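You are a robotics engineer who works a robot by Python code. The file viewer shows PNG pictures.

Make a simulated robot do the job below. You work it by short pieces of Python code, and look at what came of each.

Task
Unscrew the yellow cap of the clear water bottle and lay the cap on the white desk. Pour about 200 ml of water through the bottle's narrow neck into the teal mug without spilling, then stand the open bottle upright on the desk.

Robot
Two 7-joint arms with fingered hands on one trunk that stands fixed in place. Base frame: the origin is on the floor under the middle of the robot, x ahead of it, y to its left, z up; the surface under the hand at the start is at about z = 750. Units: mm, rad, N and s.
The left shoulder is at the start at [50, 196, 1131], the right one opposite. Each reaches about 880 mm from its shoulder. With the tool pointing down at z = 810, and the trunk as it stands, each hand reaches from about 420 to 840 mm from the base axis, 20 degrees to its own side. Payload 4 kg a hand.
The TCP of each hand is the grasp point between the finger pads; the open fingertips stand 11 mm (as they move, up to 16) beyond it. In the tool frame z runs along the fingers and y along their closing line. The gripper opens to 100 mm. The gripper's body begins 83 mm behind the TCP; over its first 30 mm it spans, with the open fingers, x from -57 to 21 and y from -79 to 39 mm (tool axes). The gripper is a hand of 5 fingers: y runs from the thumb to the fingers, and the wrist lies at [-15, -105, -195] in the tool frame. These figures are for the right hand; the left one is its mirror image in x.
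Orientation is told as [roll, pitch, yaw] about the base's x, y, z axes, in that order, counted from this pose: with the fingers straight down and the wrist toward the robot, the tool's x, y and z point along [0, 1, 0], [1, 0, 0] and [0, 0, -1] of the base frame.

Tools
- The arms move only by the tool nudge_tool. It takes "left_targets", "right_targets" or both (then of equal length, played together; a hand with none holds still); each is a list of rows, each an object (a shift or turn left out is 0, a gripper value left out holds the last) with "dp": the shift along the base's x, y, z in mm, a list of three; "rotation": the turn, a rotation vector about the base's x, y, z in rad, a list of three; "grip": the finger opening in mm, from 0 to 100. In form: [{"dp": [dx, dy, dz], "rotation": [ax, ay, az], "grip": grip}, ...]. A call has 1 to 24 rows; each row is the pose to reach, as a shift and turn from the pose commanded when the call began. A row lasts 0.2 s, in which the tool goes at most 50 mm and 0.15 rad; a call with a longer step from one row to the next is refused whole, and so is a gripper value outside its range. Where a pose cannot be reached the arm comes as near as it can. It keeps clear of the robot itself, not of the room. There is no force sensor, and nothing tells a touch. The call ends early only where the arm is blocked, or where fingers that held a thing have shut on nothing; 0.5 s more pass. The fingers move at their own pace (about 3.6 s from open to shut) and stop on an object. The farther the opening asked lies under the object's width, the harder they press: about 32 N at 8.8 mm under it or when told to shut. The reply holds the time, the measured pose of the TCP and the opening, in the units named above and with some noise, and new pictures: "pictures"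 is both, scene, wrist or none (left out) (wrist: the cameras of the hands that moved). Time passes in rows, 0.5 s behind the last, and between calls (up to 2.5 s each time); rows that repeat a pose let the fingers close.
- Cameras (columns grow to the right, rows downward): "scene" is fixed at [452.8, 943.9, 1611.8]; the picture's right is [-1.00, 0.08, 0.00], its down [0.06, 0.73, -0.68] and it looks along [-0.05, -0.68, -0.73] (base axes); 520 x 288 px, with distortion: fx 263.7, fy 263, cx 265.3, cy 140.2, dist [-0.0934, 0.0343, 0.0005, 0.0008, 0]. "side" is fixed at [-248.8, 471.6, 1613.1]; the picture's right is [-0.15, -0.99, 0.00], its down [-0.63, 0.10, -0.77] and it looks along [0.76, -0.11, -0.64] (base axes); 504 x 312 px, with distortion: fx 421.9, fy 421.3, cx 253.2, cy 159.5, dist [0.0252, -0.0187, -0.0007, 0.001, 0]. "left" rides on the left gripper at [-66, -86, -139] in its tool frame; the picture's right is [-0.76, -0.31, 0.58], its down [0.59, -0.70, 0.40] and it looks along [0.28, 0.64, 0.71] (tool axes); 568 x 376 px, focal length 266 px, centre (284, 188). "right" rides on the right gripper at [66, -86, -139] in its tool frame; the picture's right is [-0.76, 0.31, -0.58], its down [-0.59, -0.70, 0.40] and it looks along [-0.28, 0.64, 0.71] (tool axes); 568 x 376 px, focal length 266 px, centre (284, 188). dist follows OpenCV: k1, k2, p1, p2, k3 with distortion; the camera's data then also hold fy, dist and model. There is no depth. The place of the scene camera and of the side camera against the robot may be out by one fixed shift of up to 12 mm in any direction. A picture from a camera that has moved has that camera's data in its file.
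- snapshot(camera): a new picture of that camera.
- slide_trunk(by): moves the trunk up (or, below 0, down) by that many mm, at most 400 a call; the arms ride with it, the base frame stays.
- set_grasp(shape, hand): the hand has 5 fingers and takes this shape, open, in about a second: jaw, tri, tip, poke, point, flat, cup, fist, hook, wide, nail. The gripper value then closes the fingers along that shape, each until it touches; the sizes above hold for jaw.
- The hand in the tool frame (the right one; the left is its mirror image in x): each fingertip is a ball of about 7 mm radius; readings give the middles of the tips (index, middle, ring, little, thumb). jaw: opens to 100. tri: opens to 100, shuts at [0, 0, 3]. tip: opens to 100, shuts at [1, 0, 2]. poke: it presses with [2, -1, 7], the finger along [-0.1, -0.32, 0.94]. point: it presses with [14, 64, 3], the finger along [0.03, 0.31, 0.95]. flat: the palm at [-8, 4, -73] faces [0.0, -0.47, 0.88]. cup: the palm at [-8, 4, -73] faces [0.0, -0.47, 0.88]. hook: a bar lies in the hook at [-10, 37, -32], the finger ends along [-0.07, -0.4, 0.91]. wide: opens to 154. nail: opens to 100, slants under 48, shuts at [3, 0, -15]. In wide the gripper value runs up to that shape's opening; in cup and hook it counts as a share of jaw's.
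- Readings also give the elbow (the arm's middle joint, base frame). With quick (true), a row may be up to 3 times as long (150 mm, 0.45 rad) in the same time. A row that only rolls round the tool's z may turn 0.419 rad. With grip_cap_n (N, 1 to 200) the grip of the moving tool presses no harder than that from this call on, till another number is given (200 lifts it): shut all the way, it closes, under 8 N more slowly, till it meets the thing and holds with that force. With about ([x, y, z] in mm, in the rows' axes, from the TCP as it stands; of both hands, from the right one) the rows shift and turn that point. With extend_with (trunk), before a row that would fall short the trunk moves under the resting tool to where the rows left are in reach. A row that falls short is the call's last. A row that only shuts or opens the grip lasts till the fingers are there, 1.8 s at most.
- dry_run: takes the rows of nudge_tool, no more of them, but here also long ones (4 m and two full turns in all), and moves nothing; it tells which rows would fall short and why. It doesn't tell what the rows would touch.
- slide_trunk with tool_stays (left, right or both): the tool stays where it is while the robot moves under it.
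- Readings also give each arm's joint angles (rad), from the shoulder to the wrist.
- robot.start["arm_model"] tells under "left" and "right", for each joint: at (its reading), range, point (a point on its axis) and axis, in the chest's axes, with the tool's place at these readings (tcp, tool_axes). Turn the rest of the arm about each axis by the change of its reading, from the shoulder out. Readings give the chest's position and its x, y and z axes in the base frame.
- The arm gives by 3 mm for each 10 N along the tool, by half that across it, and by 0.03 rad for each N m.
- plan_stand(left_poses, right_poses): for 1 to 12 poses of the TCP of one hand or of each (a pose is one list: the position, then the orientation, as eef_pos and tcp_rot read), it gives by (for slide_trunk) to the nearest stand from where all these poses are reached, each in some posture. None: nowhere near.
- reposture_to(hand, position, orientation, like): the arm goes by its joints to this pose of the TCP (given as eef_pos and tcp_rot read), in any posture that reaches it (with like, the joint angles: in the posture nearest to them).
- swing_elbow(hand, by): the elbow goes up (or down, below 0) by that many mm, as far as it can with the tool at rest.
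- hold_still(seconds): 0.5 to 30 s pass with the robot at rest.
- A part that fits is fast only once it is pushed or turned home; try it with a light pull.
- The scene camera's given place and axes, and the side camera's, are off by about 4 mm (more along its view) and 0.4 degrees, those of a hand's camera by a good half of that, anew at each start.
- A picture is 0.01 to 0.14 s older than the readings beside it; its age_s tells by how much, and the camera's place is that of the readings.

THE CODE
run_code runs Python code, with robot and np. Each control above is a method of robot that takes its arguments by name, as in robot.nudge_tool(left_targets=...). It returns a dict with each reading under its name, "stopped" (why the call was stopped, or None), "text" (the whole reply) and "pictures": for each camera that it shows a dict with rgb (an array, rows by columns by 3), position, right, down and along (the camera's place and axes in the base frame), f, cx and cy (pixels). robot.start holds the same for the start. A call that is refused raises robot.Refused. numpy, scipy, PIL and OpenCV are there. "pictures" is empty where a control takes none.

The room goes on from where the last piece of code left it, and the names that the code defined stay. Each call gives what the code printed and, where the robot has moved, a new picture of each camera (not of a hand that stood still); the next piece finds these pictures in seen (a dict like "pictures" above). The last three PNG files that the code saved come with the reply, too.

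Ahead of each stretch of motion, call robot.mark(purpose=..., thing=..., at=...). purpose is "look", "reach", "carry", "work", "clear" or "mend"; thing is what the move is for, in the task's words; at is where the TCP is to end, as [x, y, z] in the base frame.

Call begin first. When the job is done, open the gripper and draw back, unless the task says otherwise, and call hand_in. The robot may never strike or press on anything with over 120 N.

Request:
begin()

```text
The code runs in /workdir/runs/start0.
time: 0.0
left_eef_pos: [325.0, 480.4, 1132.0]
left_tcp_rot: [-0.001, -0.001, -0.001]
left_grip_width: 99.7
left_shape: jaw
left_fingertips: [[-6.5, 55.4, 0.0], [11.1, 57.0, 4.3], [28.1, 58.1, 0.5], [43.2, 52.9, -20.5], [0.6, -57.4, 3.5]]
left_joint angles: [-0.024, 1.283, 1.115, 2.046, 1.531, -1.95, 0.23]
left_elbow: [53.7, 534.2, 1059.3]
right_eef_pos: [621.5, 62.0, 1094.1]
right_tcp_rot: [0.001, 0.0, 0.0]
right_grip_width: 100.0
right_shape: jaw
right_fingertips: [[5.8, 54.8, -0.2], [-10.7, 57.4, 3.5], [-27.5, 57.4, 0.5], [-43.4, 53.1, -21.7], [-0.3, -58.2, 2.4]]
right_joint angles: [1.592, 0.066, -0.949, 1.375, 0.717, -1.838, 0.946]
right_elbow: [393.3, -195.7, 1122.2]
trunk travel left (down, up): [-329.0, 417.0]
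chest position: [30.5, 0.9, 1132.4]
chest axes: [[0.9949, -0.0002, -0.1004], [0.0002, 1.0, -0.0002], [0.1004, 0.0002, 0.9949]]
at 0 s; pictures: scene, right, left, side
```

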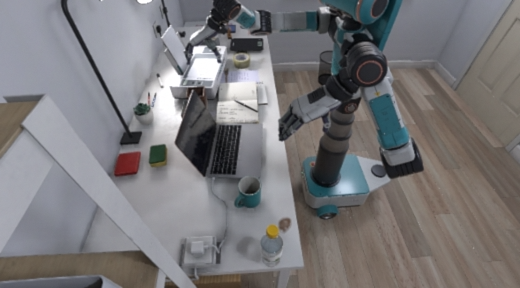

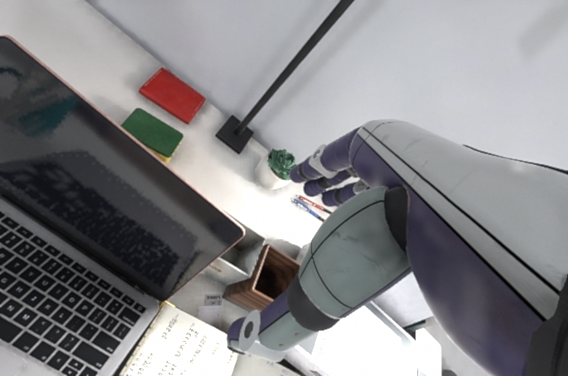

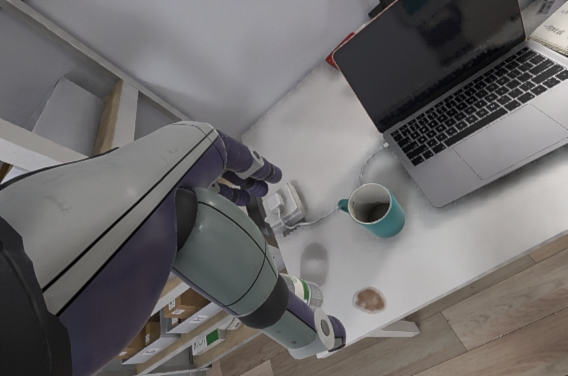

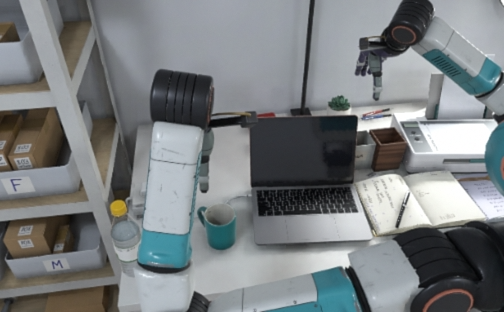

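```python
from PIL import Image
import cv2, json
S=robot.start
print(S.keys())
for k,v in S.items():
    if k not in('pictures','text'): print(k,v)
for c,p in S['pictures'].items():
    print(c,{k:v for k,v in p.items() if k!='rgb'})
def crop(p,box,s,name):
    im=Image.fromarray(p['rgb']).crop(box); im=im.resize((im.width*s,im.height*s),Image.BICUBIC); im.save(name)
P=S['pictures']
crop(P['scene'],(170,150,330,288),7,'a.png')
crop(P['side'],(80,170,270,312),6,'b.png')
crop(P['left'],(230,150,460,376),5,'c.png')
```

```text
dict_keys(['stopped', 'text', 'time', 'left_eef_pos', 'left_tcp_rot', 'left_grip_width', 'left_shape', 'left_fingertips', 'left_joint angles', 'left_elbow', 'right_eef_pos', 'right_tcp_rot', 'right_grip_width', 'right_shape', 'right_fingertips', 'right_joint angles', 'right_elbow', 'trunk travel left (down, up)', 'chest position', 'chest axes', 'pictures', 'arm_model'])
stopped None
time 0.0
left_eef_pos [325.0, 480.4, 1132.0]
left_tcp_rot [-0.001, -0.001, -0.001]
left_grip_width 99.7
left_shape jaw
left_fingertips [[-6.5, 55.4, 0.0], [11.1, 57.0, 4.3], [28.1, 58.1, 0.5], [43.2, 52.9, -20.5], [0.6, -57.4, 3.5]]
left_joint angles [-0.024, 1.283, 1.115, 2.046, 1.531, -1.95, 0.23]
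left_elbow [53.7, 534.2, 1059.3]
right_eef_pos [621.5, 62.0, 1094.1]
right_tcp_rot [0.001, 0.0, 0.0]
right_grip_width 100.0
right_shape jaw
right_fingertips [[5.8, 54.8, -0.2], [-10.7, 57.4, 3.5], [-27.5, 57.4, 0.5], [-43.4, 53.1, -21.7], [-0.3, -58.2, 2.4]]
right_joint angles [1.592, 0.066, -0.949, 1.375, 0.717, -1.838, 0.946]
right_elbow [393.3, -195.7, 1122.2]
trunk travel left (down, up) [-329.0, 417.0]
chest position [30.5, 0.9, 1132.4]
chest axes [[0.9949, -0.0002, -0.1004], [0.0002, 1.0, -0.0002], [0.1004, 0.0002, 0.9949]]
arm_model {'left': {'at': [-0.02478, 1.28299, 1.11596, 2.04622, 1.53048, -1.95023, 0.23038], 'range': [[-1.15192, 2.96706], [-0.40143, 2.56563], [-2.56563, 2.56563], [0.03491, 2.51327], [-2.86234, 2.86234], [-2.00713, 2.00713], [-3.00197, 3.00197]], 'point': [[19.5, 125.0, 0.3], [19.5, 196.0, 0.3], [18.8, 294.7, -28.9], [31.1, 532.8, -71.2], [79.2, 540.8, 22.8], [168.0, 495.0, 213.7], [205.3, 495.0, 173.3]], 'axis': [[0.0, -1.0, -0.0002], [0.9997, 0.0, -0.0244], [0.0069, -0.9589, 0.2836], [0.8878, -0.1246, -0.4431], [-0.4124, 0.2123, -0.8859], [-0.1686, -0.9734, -0.1549], [-0.6789, 0.0008, 0.7342]], 'slides': [False, False, False, False, False, False, False], 'tcp': [292.2, 479.9, 30.3], 'tool_axes': [[0.001, 1.0, -0.0001], [0.995, -0.0009, 0.1004], [0.1004, -0.0002, -0.995]]}, 'right': {'at': [1.59122, 0.06685, -0.94928, 1.37532, 0.71785, -1.83748, 0.94649], 'range': [[-1.15192, 2.96706], [-0.40143, 2.56563], [-2.56563, 2.56563], [0.03491, 2.51327], [-2.86234, 2.86234], [-2.00713, 2.00713], [-3.00197, 3.00197]], 'point': [[19.5, -125.4, 0.2], [19.5, -196.4, 0.2], [122.2, -203.3, 2.4], [363.2, -194.7, 25.1], [416.5, -122.1, 80.7], [467.2, 46.5, 204.9], [504.5, 46.5, 164.5]], 'axis': [[0.0, -1.0, -0.0002], [0.0209, 0.0002, -0.9998], [0.9975, -0.0668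, 0.0208], [-0.0559, -0.5811, 0.8119], [0.2351, 0.7827, 0.5763], [0.5962, -0.5844, 0.5505], [0.6786, 0.0004, -0.7345]], 'slides': [False, False, False, False, False, False, False], 'tcp': [591.3, 61.6, 21.4], 'tool_axes': [[-0.0003, 1.0, 0.0002], [0.995, 0.0003, 0.0999], [0.0999, 0.0002, -0.995]]}}
scene {'position': array([ 452.8,  943.9, 1611.8]), 'right': array([-0.9969,  0.0786,  0.    ]), 'down': array([ 0.0577,  0.7315, -0.6794]), 'along': array([-0.0534, -0.6773, -0.7338]), 'f': 263.7, 'cx': 265.3, 'cy': 140.2, 'fy': 263.0, 'dist': array([-0.0934,  0.0343,  0.0005,  0.0008,  0.    ]), 'model': 'radial', 'age_s': 0.046}
right {'position': array([ 535.4,  126.9, 1231.5]), 'right': array([ 0.308 , -0.7561,  0.5774]), 'down': array([-0.7031, -0.5898, -0.3972]), 'along': array([ 0.6409, -0.2836, -0.7133]), 'f': 266.5, 'cx': 284.0, 'cy': 188.0, 'age_s': 0.052}
left {'position': array([ 240.3,  414.9, 1270.3]), 'right': array([-0.3089, -0.757 , -0.5759]), 'down': array([-0.7023,  0.5898, -0.3986]), 'along': array([ 0.6414,  0.2813, -0.7138]), 'f': 266.5, 'cx': 284.0, 'cy': 188.0, 'age_s': 0.038}
side {'position': array([-248.8,  471.6, 1613.1]), 'right': array([-0.1491, -0.9888,  0.    ]), 'down': array([-0.6298,  0.095 , -0.7709]), 'along': array([ 0.7623, -0.1149, -0.637 ]), 'f': 421.9, 'cx': 253.2, 'cy': 159.5, 'fy': 421.3, 'dist': array([ 0.0252, -0.0187, -0.0007,  0.001 ,  0.    ]), 'model': 'radial', 'age_s': 0.052}
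at 0 s; pictures: a.png, b.png, c.png
```

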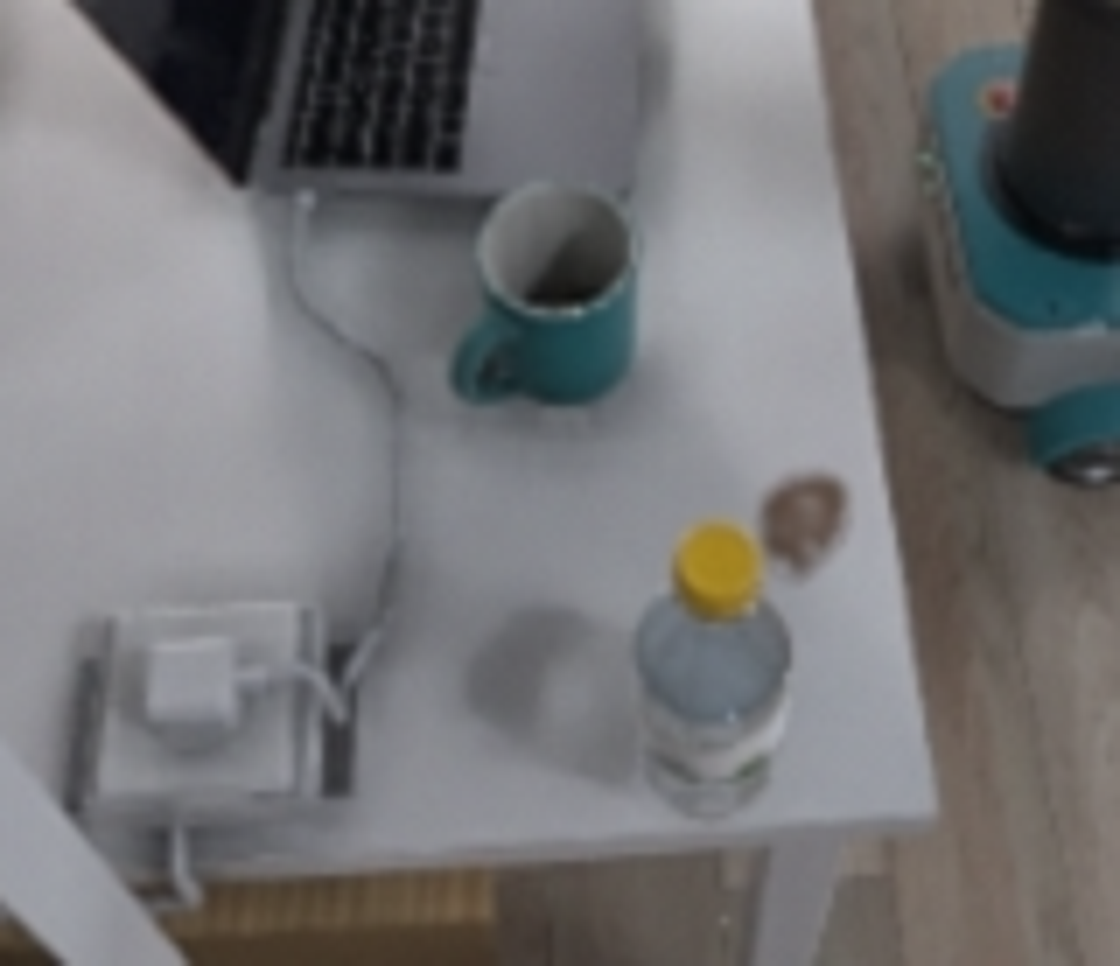

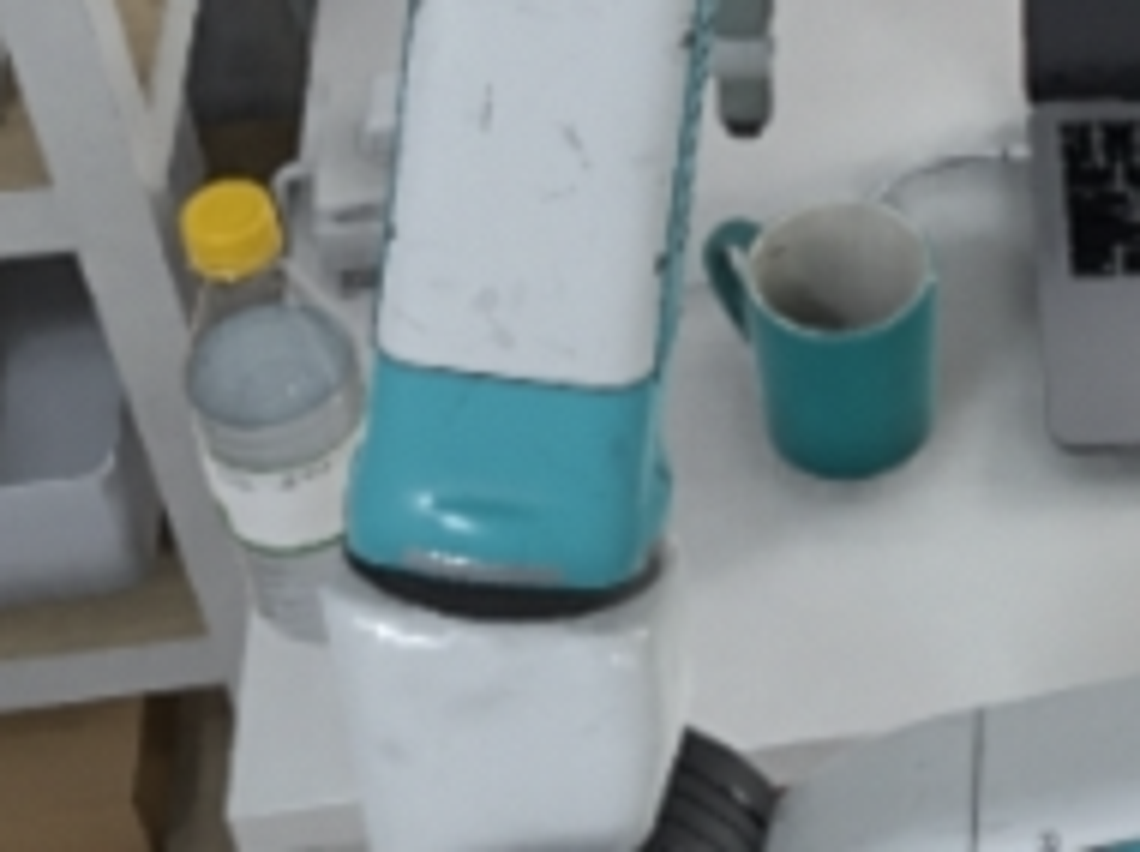

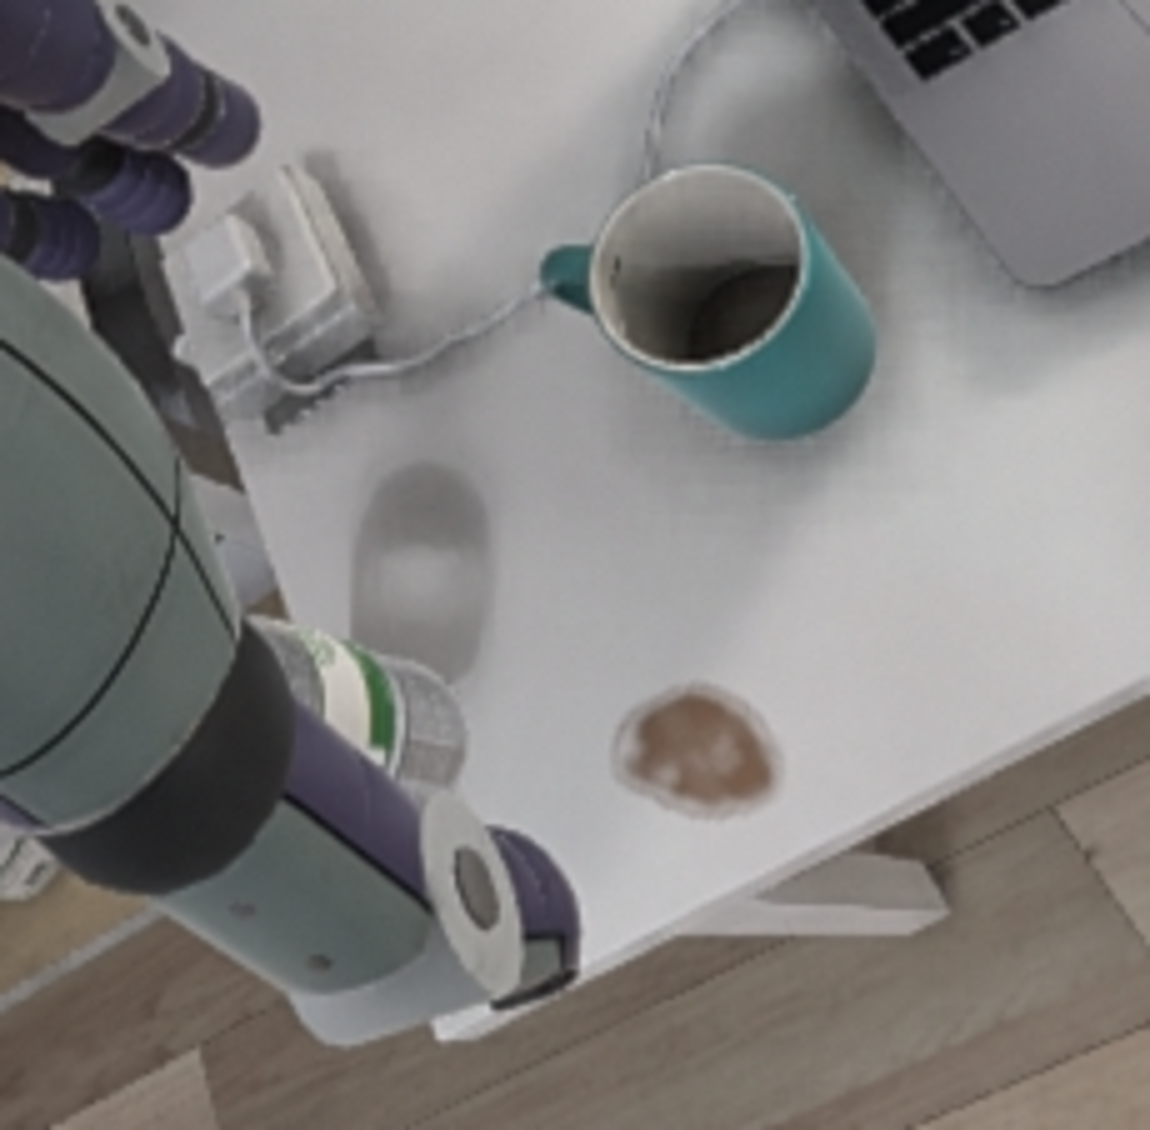

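```python
from scipy.optimize import least_squares
from scipy.spatial.transform import Rotation as Rot
np.set_printoptions(precision=3,suppress=True,linewidth=150)
def KD(p):
    K=np.array([[p['f'],0,p['cx']],[0,p.get('fy',p['f']),p['cy']],[0,0,1.]]); return K,np.array(p.get('dist',np.zeros(5)),float)
def CR(p): return np.array([p['right'],p['down'],p['along']],float)
def proj(p,X):
    X=np.atleast_2d(np.array(X,float)); Xc=(X-p['position'])@CR(p).T; K,D=KD(p)
    return cv2.projectPoints(Xc,np.zeros(3),np.zeros(3),K,D)[0][:,0]
def ray(p,uv):
    K,D=KD(p); x=cv2.undistortPoints(np.array([[uv]],float),K,D)[0,0]; d=CR(p).T@np.array([x[0],x[1],1]); return d/np.linalg.norm(d)
def onz(p,uv,z):
    d=ray(p,uv); return p['position']+d*(z-p['position'][2])/d[2]
def tri(obs):
    A=np.zeros((3,3));b=np.zeros(3)
    for p,uv in obs:
        d=ray(p,uv);M=np.eye(3)-np.outer(d,d);A+=M;b+=M@p['position']
    X=np.linalg.solve(A,b)
    return X,[np.linalg.norm(np.cross(X-p['position'],ray(p,uv))).round(1) for p,uv in obs]
a=lambda x,y:(P['scene'],(170+x/7,150+y/7))
b=lambda x,y:(P['side'],(80+x/6,170+y/6))
c=lambda x,y:(P['left'],(230+x/5,150+y/5))
print('cap top',tri([a(718,560),b(228,208)]))
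print('water',tri([a(714,655),b(273,364)]))
print('mug rim',tri([a(556,249),b(841,268),c(698,268)]),tri([a(556,249),b(841,268)]),tri([a(556,249),c(698,268)]))
print('desk corner',tri([a(935,815),b(229,820),c(440,1040)]))
print('stain',tri([a(803,522),c(698,751)]))
print('plug',tri([a(305,200),b(1015,152)]))
print('laptop corner',tri([a(633,190),b(1052,443),c(1030,290)]))
print('charger',tri([a(190,675),c(213,257)]))
r=robot.snapshot(camera='scene'); print(r.keys(), r['time'] if 'time' in r else None)
```

```text
cap top (array([413.176, 662.005, 970.142]), [np.float64(1.8), np.float64(1.8)])
water (array([413.914, 663.529, 885.452]), [np.float64(3.1), np.float64(3.1)])
mug rim (array([467.903, 446.777, 849.59 ]), [np.float64(0.2), np.float64(1.4), np.float64(1.5)]) (array([467.88 , 445.679, 848.273]), [np.float64(0.0), np.float64(0.0)]) (array([467.8  , 447.901, 851.624]), [np.float64(0.0), np.float64(0.0)])
desk corner (array([315.039, 695.214, 749.63 ]), [np.float64(1.9), np.float64(0.8), np.float64(2.2)])
stain (array([357.11 , 553.527, 757.087]), [np.float64(2.0), np.float64(2.0)])
plug (array([605.428, 353.633, 769.416]), [np.float64(1.4), np.float64(1.4)])
laptop corner (array([426.807, 365.018, 776.321]), [np.float64(1.4), np.float64(2.7), np.float64(3.5)])
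charger (array([635.441, 633.694, 818.144]), [np.float64(0.3), np.float64(0.3)])
dict_keys(['stopped', 'text', 'taken', 'pictures']) None
at 0 s; pictures: none, as the robot has not moved
```

```python
def avg(cam,n=8):
    L=[robot.snapshot(camera=cam)['pictures'][cam] for _ in range(n)]
    p=dict(L[-1]); p['rgb']=np.mean([l['rgb'].astype(float) for l in L],0).round().astype(np.uint8); return p
A0={k:avg(k) for k in('scene','side','left')}
from PIL import ImageDraw
def circ(c,r,ax=(0,0,1),n=60):
    ax=np.array(ax,float);ax/=np.linalg.norm(ax);u=np.cross(ax,[1,0,0] if abs(ax[0])<.9 else [0,1,0]);u/=np.linalg.norm(u);v=np.cross(ax,u)
    t=np.linspace(0,2*np.pi,n); return np.array(c,float)+r*(np.outer(np.cos(t),u)+np.outer(np.sin(t),v))
def view(p,box,s,name=None,lines=(),pts=(),gain=None):
    im=Image.fromarray(p['rgb']).crop(box); im=im.resize((im.width*s,im.height*s),Image.LANCZOS); 
    if gain: im=Image.fromarray(np.clip((np.array(im).astype(float)-gain[0])*255/(gain[1]-gain[0]),0,255).astype(np.uint8))
    d=ImageDraw.Draw(im)
    for L in lines:
        uv=(proj(p,L)-box[:2])*s; d.line([tuple(x) for x in uv],fill=(255,0,0),width=1)
    for X in pts:
        u,v=(proj(p,X)[0]-box[:2])*s; d.ellipse([u-3,v-3,u+3,v+3],outline=(0,255,0))
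    if name: im.save(name)
    return im
def hcat(ims,name):
    W=sum(i.width for i in ims);H=max(i.height for i in ims);o=Image.new('RGB',(W,H));x=0
    for i in ims:o.paste(i,(x,0));x+=i.width
    o.save(name)
B=np.array([413.5,662.5]);M=np.array([467.9,446.8])
ls=[circ([*B,970],15.5),circ([*B,953],15.5),circ([*B,886],33),circ([*B,750],32),circ([*M,850],39),circ([*M,750],38)]
hcat([view(A0['scene'],(250,218,295,275),14,lines=ls),view(A0['scene'],(250,218,295,275),14,gain=(50,200))],'a.png')
hcat([view(A0['side'],(100,192,155,285),11,lines=ls),view(A0['side'],(100,192,155,285),11,gain=(50,230))],'b.png')
view(A0['left'],(265,170,420,325),7,'c.png',lines=ls);
```

```text
at 0 s; pictures: a.png, b.png, c.png
```

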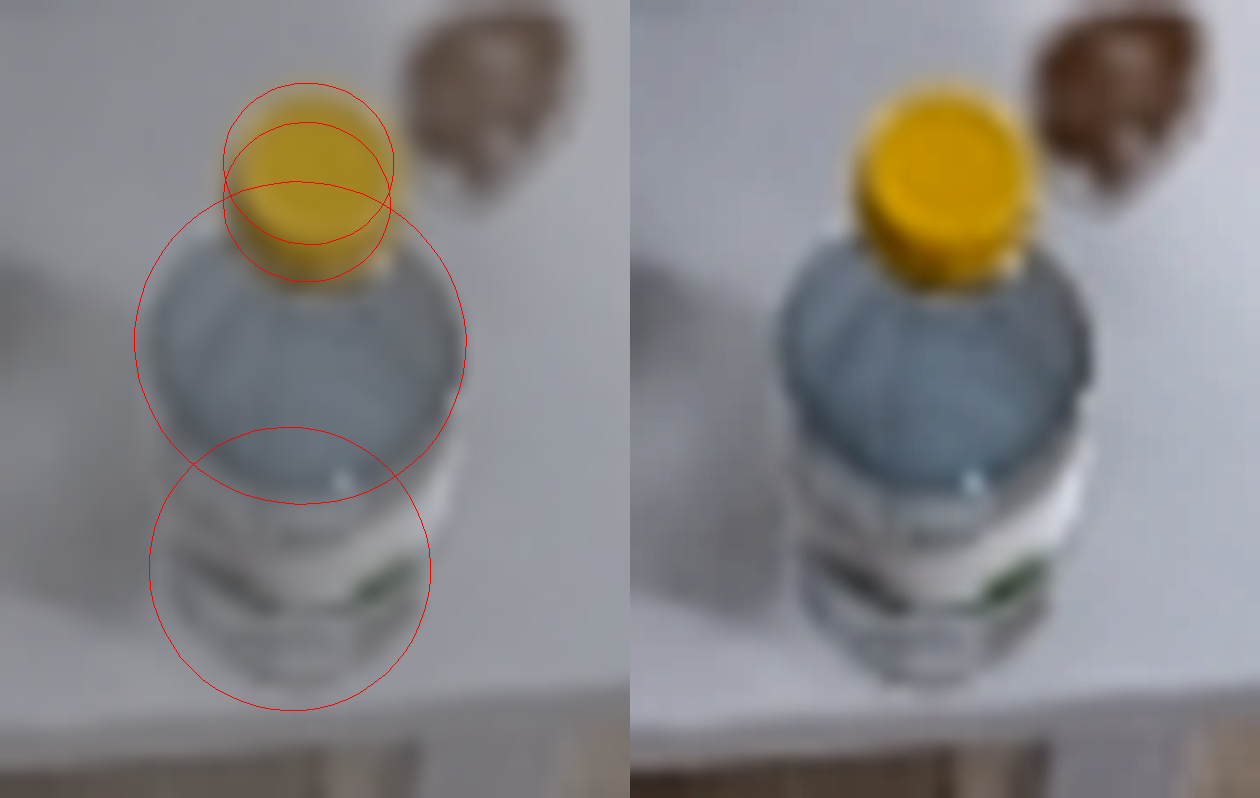

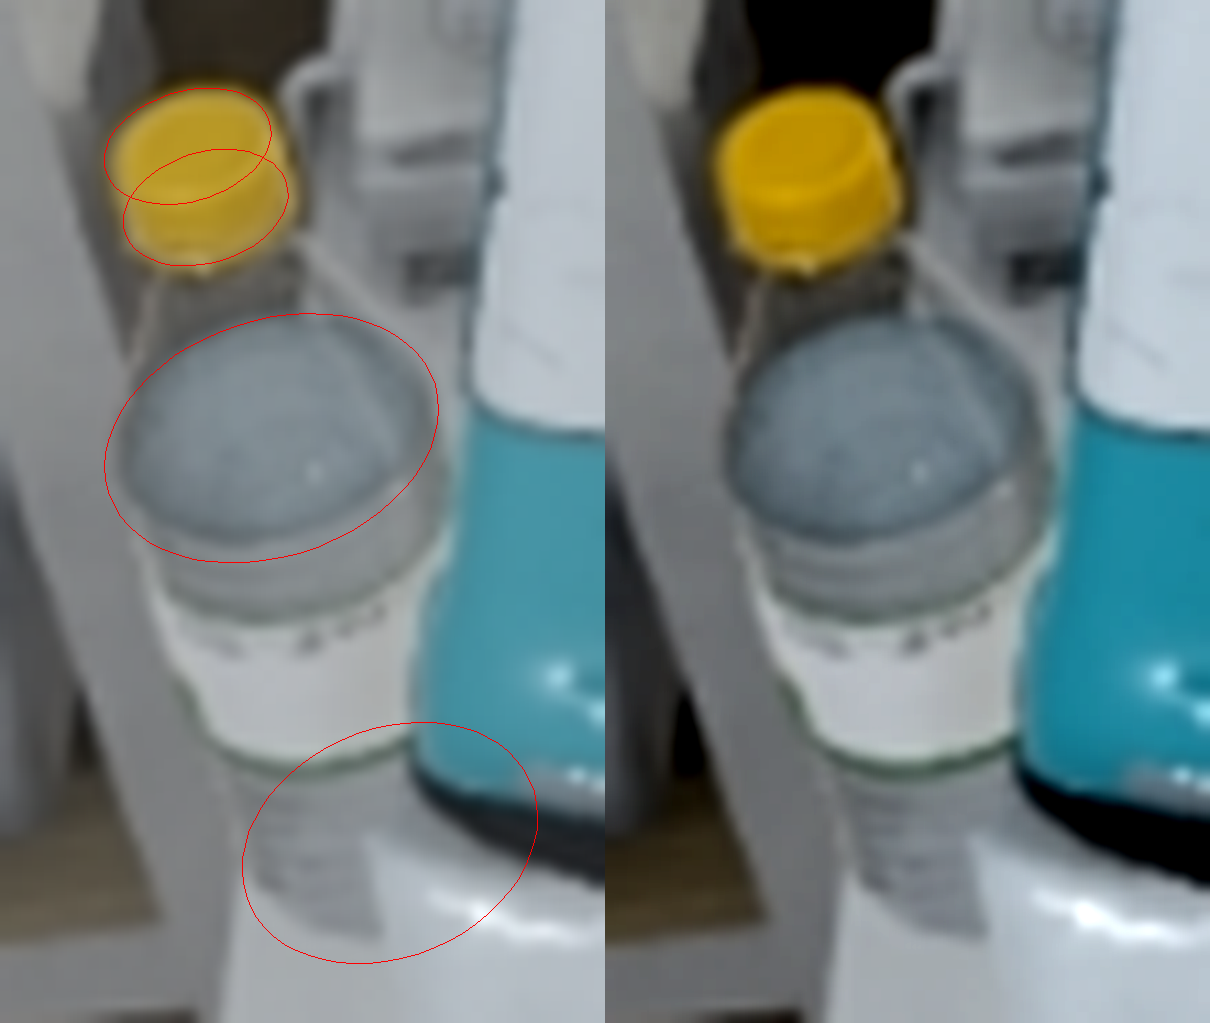

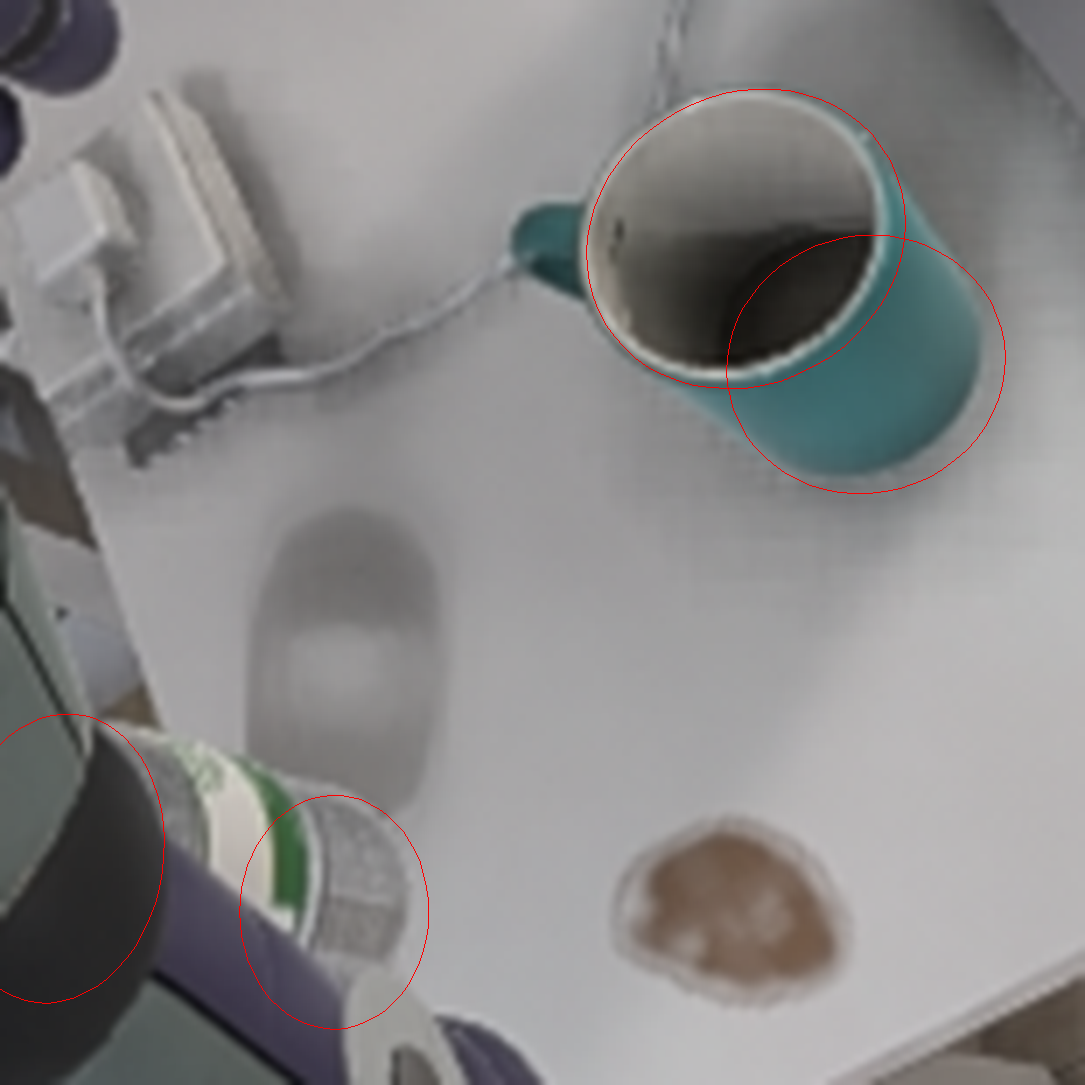

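```python
AM=S['arm_model']
R0=np.array([[0,1,0],[1,0,0],[0,0,-1.]]).T
def rotm(rpy): return Rot.from_euler('xyz',rpy).as_matrix()@R0
def rpy(R): return Rot.from_matrix(R@R0.T).as_euler('xyz')
def rv(v): return Rot.from_rotvec(v).as_matrix()
def Rz(d): return rv([0,0,np.radians(d)])
def rod(a,t):
    K=np.array([[0,-a[2],a[1]],[a[2],0,-a[0]],[-a[1],a[0],0]]); return np.eye(3)+np.sin(t)*K+(1-np.cos(t))*K@K
AMn={h:{k:np.array(v,float) for k,v in AM[h].items()} for h in AM}
for h in AMn: AMn[h]['axis']/=np.linalg.norm(AMn[h]['axis'],axis=1)[:,None]
def fk(h,q,cp,cA):
    m=AMn[h];R=np.eye(3);t=np.zeros(3);pts=[]
    for i in range(7):
        p=m['point'][i];pts.append(R@p+t)
        Ri=rod(m['axis'][i],q[i]-m['at'][i]); t=t+R@(p-Ri@p); R=R@Ri
    C=np.array(cA).T
    return cp+C@(R@m['tcp']+t),C@R@m['tool_axes'].T,np.array(pts)@C.T+cp
def ik(h,p,R,q0,cp,cA,wm=0.3,w0=1.0):
    m=AMn[h];lo,hi=m['range'].T;mid=(lo+hi)/2;half=(hi-lo)/2
    def f(q):
        P_,R_,_=fk(h,q,cp,cA)
        return np.r_[P_-p,300*Rot.from_matrix(R_@R.T).as_rotvec(),w0*(q-q0),wm*((q-mid)/half)**3*3]
    s=least_squares(f,np.clip(q0,lo+.031,hi-.031),bounds=(lo+.03,hi-.03),max_nfev=60)
    return s.x,np.linalg.norm(s.fun[:6])
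cp0=np.array(S['chest position']);cA0=np.array(S['chest axes'])
qL0=np.array(S['left_joint angles']);qR0=np.array(S['right_joint angles'])
print(fk('left',qL0,cp0,cA0)); print(fk('right',qR0,cp0,cA0))
def side(psi):
    z=Rz(psi)@[1,0,0];x=np.array([0,0,-1.]);return np.array([x,np.cross(z,x),z]).T
for dz in(0,120):
  cp=cp0+[0,0,dz]
  for psi in(0,20,40,60):
    q,e=ik('left',np.array([413,662,845.]),side(psi),qL0,cp,cA0,w0=.2);pt=fk('left',q,cp,cA0)[2]
    print(dz,psi,q.round(2),round(e,1),pt[3].round(),pt[5].round())
  for psi in(-90,-60,-30):
    q,e=ik('left',np.array([380,150,875.]),side(psi),q,cp,cA0,w0=.2);pt=fk('left',q,cp,cA0)[2]
    print('mid',dz,psi,q.round(2),round(e,1),pt[3].round(),pt[5].round())
  for sg in(1,-1):
    q=qR0.copy()
    for y in range(60,60+sg*220,sg*20):
        q,e=ik('right',np.array([380,150,995.]),Rz(y)@R0,q,cp,cA0);pt=fk('right',q,cp,cA0)[2]
        print('R',dz,y,q.round(2),round(e,1),pt[3].round(),pt[5].round())
        if e>3:break
view(A0['scene'],(0,0,520,288),3,'a.png');view(A0['side'],(0,0,504,312),3,'b.png');view(A0['left'],(0,0,568,376),2,'c.png');
```

```text
(array([ 324.444,  480.623, 1133.083]), array([[ 0.002,  1.   , -0.   ],
       [ 1.   , -0.002, -0.001],
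       [-0.001, -0.   , -1.   ]]), array([[  49.956,  125.896, 1130.716],
       [  49.97 ,  196.896, 1130.701],
       [  46.384,  295.591, 1101.699],
       [  54.481,  533.677, 1058.325],
       [ 111.791,  541.695, 1147.004],
       [ 219.318,  495.937, 1328.015],
       [ 252.37 ,  495.878, 1284.075]]))
(array([ 620.898,   62.604, 1094.838]), array([[-0.   ,  1.   ,  0.   ],
       [ 1.   ,  0.   , -0.001],
       [-0.001,  0.   , -1.   ]]), array([[  49.896, -124.504, 1130.666],
       [  49.881, -195.504, 1130.68 ],
       [ 152.289, -202.337, 1122.639],
       [ 394.335, -193.58 , 1121.221],
       [ 452.888, -120.963, 1171.232],
       [ 515.665,   47.647, 1289.77 ],
       [ 548.762,   47.615, 1245.864]]))
0 0 [ 0.03  0.21  1.    1.63  1.23 -0.37  0.55] 0.0 [ 42. 293. 800.] [218. 557. 830.]
0 20 [ 0.32 -0.05  1.14  1.72  0.52 -0.26  0.85] 0.0 [136. 207. 797.] [266. 496. 830.]
0 40 [ 0.71 -0.23  1.41  1.68  0.96 -0.03 -0.03] 0.0 [250. 149. 855.] [331. 456. 830.]
0 60 [ 0.26  0.22  0.48  1.49 -1.39 -1.2   2.96] 0.0 [129. 286. 808.] [407. 441. 830.]
mid 0 -90 [-0.24  1.14 -0.32  2.1   0.09  0.42  2.27] 0.1 [ 26. 505. 978.] [275. 345. 860.]
mid 0 -60 [-0.56  0.56 -0.03  2.34  0.36 -0.02  1.62] 0.0 [-105.  379.  883.] [191. 266. 860.]
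mid 0 -30 [-0.66 -0.21 -0.05  2.41 -0.25 -0.08  1.63] 0.0 [-158.  125.  866.] [159. 156. 860.]
R 0 60 [ 1.39  0.18 -1.13  2.09  1.07 -1.55  0.68] 0.0 [ 383. -231. 1050.] [ 340.   51. 1190.]
R 0 80 [ 1.42  0.23 -1.14  2.    1.3  -1.39  0.28] 0.0 [ 383. -246. 1057.] [ 377.   44. 1190.]
R 0 100 [ 1.43  0.21 -1.13  1.87  1.55 -1.36 -0.16] 0.0 [ 384. -241. 1061.] [ 413.   49. 1190.]
R 0 120 [ 1.46  0.16 -1.15  1.72  1.76 -1.44 -0.57] 0.0 [ 388. -222. 1070.] [ 446.   66. 1190.]
R 0 140 [ 1.51  0.08 -1.2   1.55  1.94 -1.56 -0.94] 0.0 [ 392. -196. 1086.] [ 470.   94. 1190.]
R 0 160 [ 1.58 -0.   -1.28  1.4   2.07 -1.7  -1.29] 0.0 [ 393. -166. 1109.] [ 484.  128. 1190.]
R 0 180 [ 1.67 -0.09 -1.39  1.27  2.17 -1.84 -1.64] 0.0 [ 389. -134. 1137.] [ 485.  165. 1190.]
R 0 200 [ 1.77 -0.18 -1.51  1.18  2.23 -1.96 -1.98] 0.0 [ 380. -103. 1164.] [ 474.  200. 1190.]
R 0 220 [ 1.93 -0.27 -1.71  1.15  2.31 -1.98 -2.38] 0.0 [ 364.  -77. 1208.] [ 451.  229. 1190.]
R 0 240 [ 2.04 -0.33 -1.82  1.19  2.29 -1.98 -2.74] 0.0 [ 347.  -58. 1237.] [ 420.  249. 1190.]
R 0 260 [ 2.07 -0.32 -1.79  1.32  2.13 -1.98 -2.97] 6.0 [ 344.  -58. 1246.] [ 379.  253. 1189.]
R 0 60 [ 1.39  0.18 -1.13  2.09  1.07 -1.55  0.68] 0.0 [ 383. -231. 1050.] [ 340.   51. 1190.]
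R 0 40 [ 1.54  0.16 -1.27  2.12  0.99 -1.63  1.13] 0.0 [ 392. -221. 1094.] [ 309.   71. 1190.]
R 0 20 [ 1.72  0.09 -1.42  2.1   1.04 -1.71  1.58] 0.0 [ 394. -197. 1152.] [ 286.  100. 1190.]
R 0 0 [ 1.91 -0.01 -1.55  2.02  1.2  -1.76  1.98] 0.0 [ 383. -163. 1211.] [ 275.  135. 1190.]
R 0 -20 [ 2.06 -0.11 -1.66  1.89  1.43 -1.77  2.31] 0.0 [ 363. -127. 1256.] [ 276.  172. 1190.]
R 0 -40 [ 2.16 -0.21 -1.75  1.74  1.66 -1.77  2.56] 0.0 [ 342.  -94. 1282.] [ 290.  206. 1190.]
R 0 -60 [ 2.22 -0.29 -1.83  1.58  1.89 -1.79  2.76] 0.0 [ 327.  -68. 1291.] [ 314.  234. 1190.]
R 0 -80 [ 2.24 -0.35 -1.9   1.42  2.11 -1.83  2.96] 0.0 [ 318.  -50. 1290.] [ 347.  251. 1190.]
R 0 -100 [ 2.4  -0.37 -2.13  1.36  2.49 -1.69  2.97] 31.1 [ 292.  -47. 1326.] [ 396.  228. 1203.]
120 0 [-0.23  0.59  0.35  1.2   1.01  0.43  1.31] 0.0 [-14. 397. 978.] [218. 557. 830.]
120 20 [0.01 0.21 0.69 1.32 1.2  0.33 0.62] 0.0 [ 42. 288. 919.] [266. 496. 830.]
120 40 [ 0.31 -0.01  0.96  1.26  1.01  0.47  0.43] 0.1 [139. 218. 919.] [331. 456. 830.]
120 60 [ 0.35  0.03  0.76  1.36 -1.57 -0.92  2.97] 56.5 [154. 227. 924.] [389. 438. 889.]
mid 120 -90 [-0.15  0.87 -0.45  1.73 -0.19  0.63  2.32] 0.0 [  20.  450. 1019.] [275. 345. 860.]
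mid 120 -60 [-0.46  0.56 -0.23  1.95  0.35  0.31  1.56] 0.0 [-82. 372. 985.] [191. 266. 860.]
mid 120 -30 [-0.52  0.23 -0.3   2.    1.19  0.54  0.45] 0.0 [-122.  268.  961.] [159. 156. 860.]
R 120 60 [ 1.18  0.25 -1.31  2.08  0.82 -1.38  0.63] 0.0 [ 353. -253. 1098.] [ 340.   51. 1190.]
R 120 80 [ 1.22  0.28 -1.3   2.    1.09 -1.22  0.21] 0.0 [ 357. -264. 1111.] [ 377.   44. 1190.]
R 120 100 [ 1.24  0.26 -1.29  1.87  1.37 -1.21 -0.26] 0.0 [ 362. -256. 1117.] [ 413.   49. 1190.]
R 120 120 [ 1.27  0.2  -1.28  1.71  1.6  -1.31 -0.69] 0.0 [ 368. -235. 1124.] [ 446.   66. 1190.]
R 120 140 [ 1.32  0.11 -1.31  1.55  1.78 -1.45 -1.07] 0.0 [ 376. -206. 1139.] [ 470.   94. 1190.]
R 120 160 [ 1.39  0.02 -1.38  1.4   1.9  -1.6  -1.41] 0.0 [ 382. -172. 1161.] [ 484.  128. 1190.]
R 120 180 [ 1.47 -0.08 -1.49  1.27  1.99 -1.74 -1.74] 0.0 [ 383. -136. 1186.] [ 485.  165. 1190.]
R 120 200 [ 1.55 -0.18 -1.6   1.18  2.03 -1.85 -2.06] 0.0 [ 379. -103. 1210.] [ 474.  200. 1190.]
R 120 220 [ 1.62 -0.27 -1.71  1.15  2.02 -1.92 -2.37] 0.0 [ 373.  -77. 1232.] [ 451.  229. 1190.]
R 120 240 [ 1.69 -0.32 -1.79  1.19  1.96 -1.95 -2.67] 0.0 [ 366.  -59. 1250.] [ 420.  249. 1190.]
R 120 260 [ 1.75 -0.35 -1.84  1.29  1.87 -1.94 -2.93] 0.0 [ 362.  -52. 1268.] [ 383.  256. 1190.]
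R 120 60 [ 1.18  0.25 -1.31  2.08  0.82 -1.38  0.63] 0.0 [ 353. -253. 1098.] [ 340.   51. 1190.]
R 120 40 [ 1.21  0.19 -1.38  2.12  0.65 -1.57  1.04] 0.0 [ 360. -231. 1104.] [ 309.   71. 1190.]
R 120 20 [ 1.29  0.1  -1.47  2.09  0.6  -1.77  1.44] 0.0 [ 371. -200. 1125.] [ 286.  100. 1190.]
R 120 0 [ 1.41 -0.   -1.57  2.02  0.72 -1.92  1.86] 0.0 [ 382. -164. 1163.] [ 275.  135. 1190.]
R 120 -20 [ 1.56 -0.11 -1.67  1.89  0.96 -1.97  2.28] 0.0 [ 385. -127. 1210.] [ 276.  172. 1190.]
R 120 -40 [ 1.69 -0.21 -1.76  1.74  1.25 -1.95  2.63] 0.0 [ 379.  -93. 1251.] [ 290.  206. 1190.]
R 120 -60 [ 1.78 -0.3  -1.83  1.58  1.52 -1.91  2.89] 0.0 [ 369.  -68. 1277.] [ 314.  234. 1190.]
R 120 -80 [ 1.97 -0.37 -2.02  1.41  1.92 -1.72  2.97] 22.5 [ 350.  -45. 1330.] [ 366.  243. 1196.]
at 0 s; pictures: a.png, b.png, c.png
```

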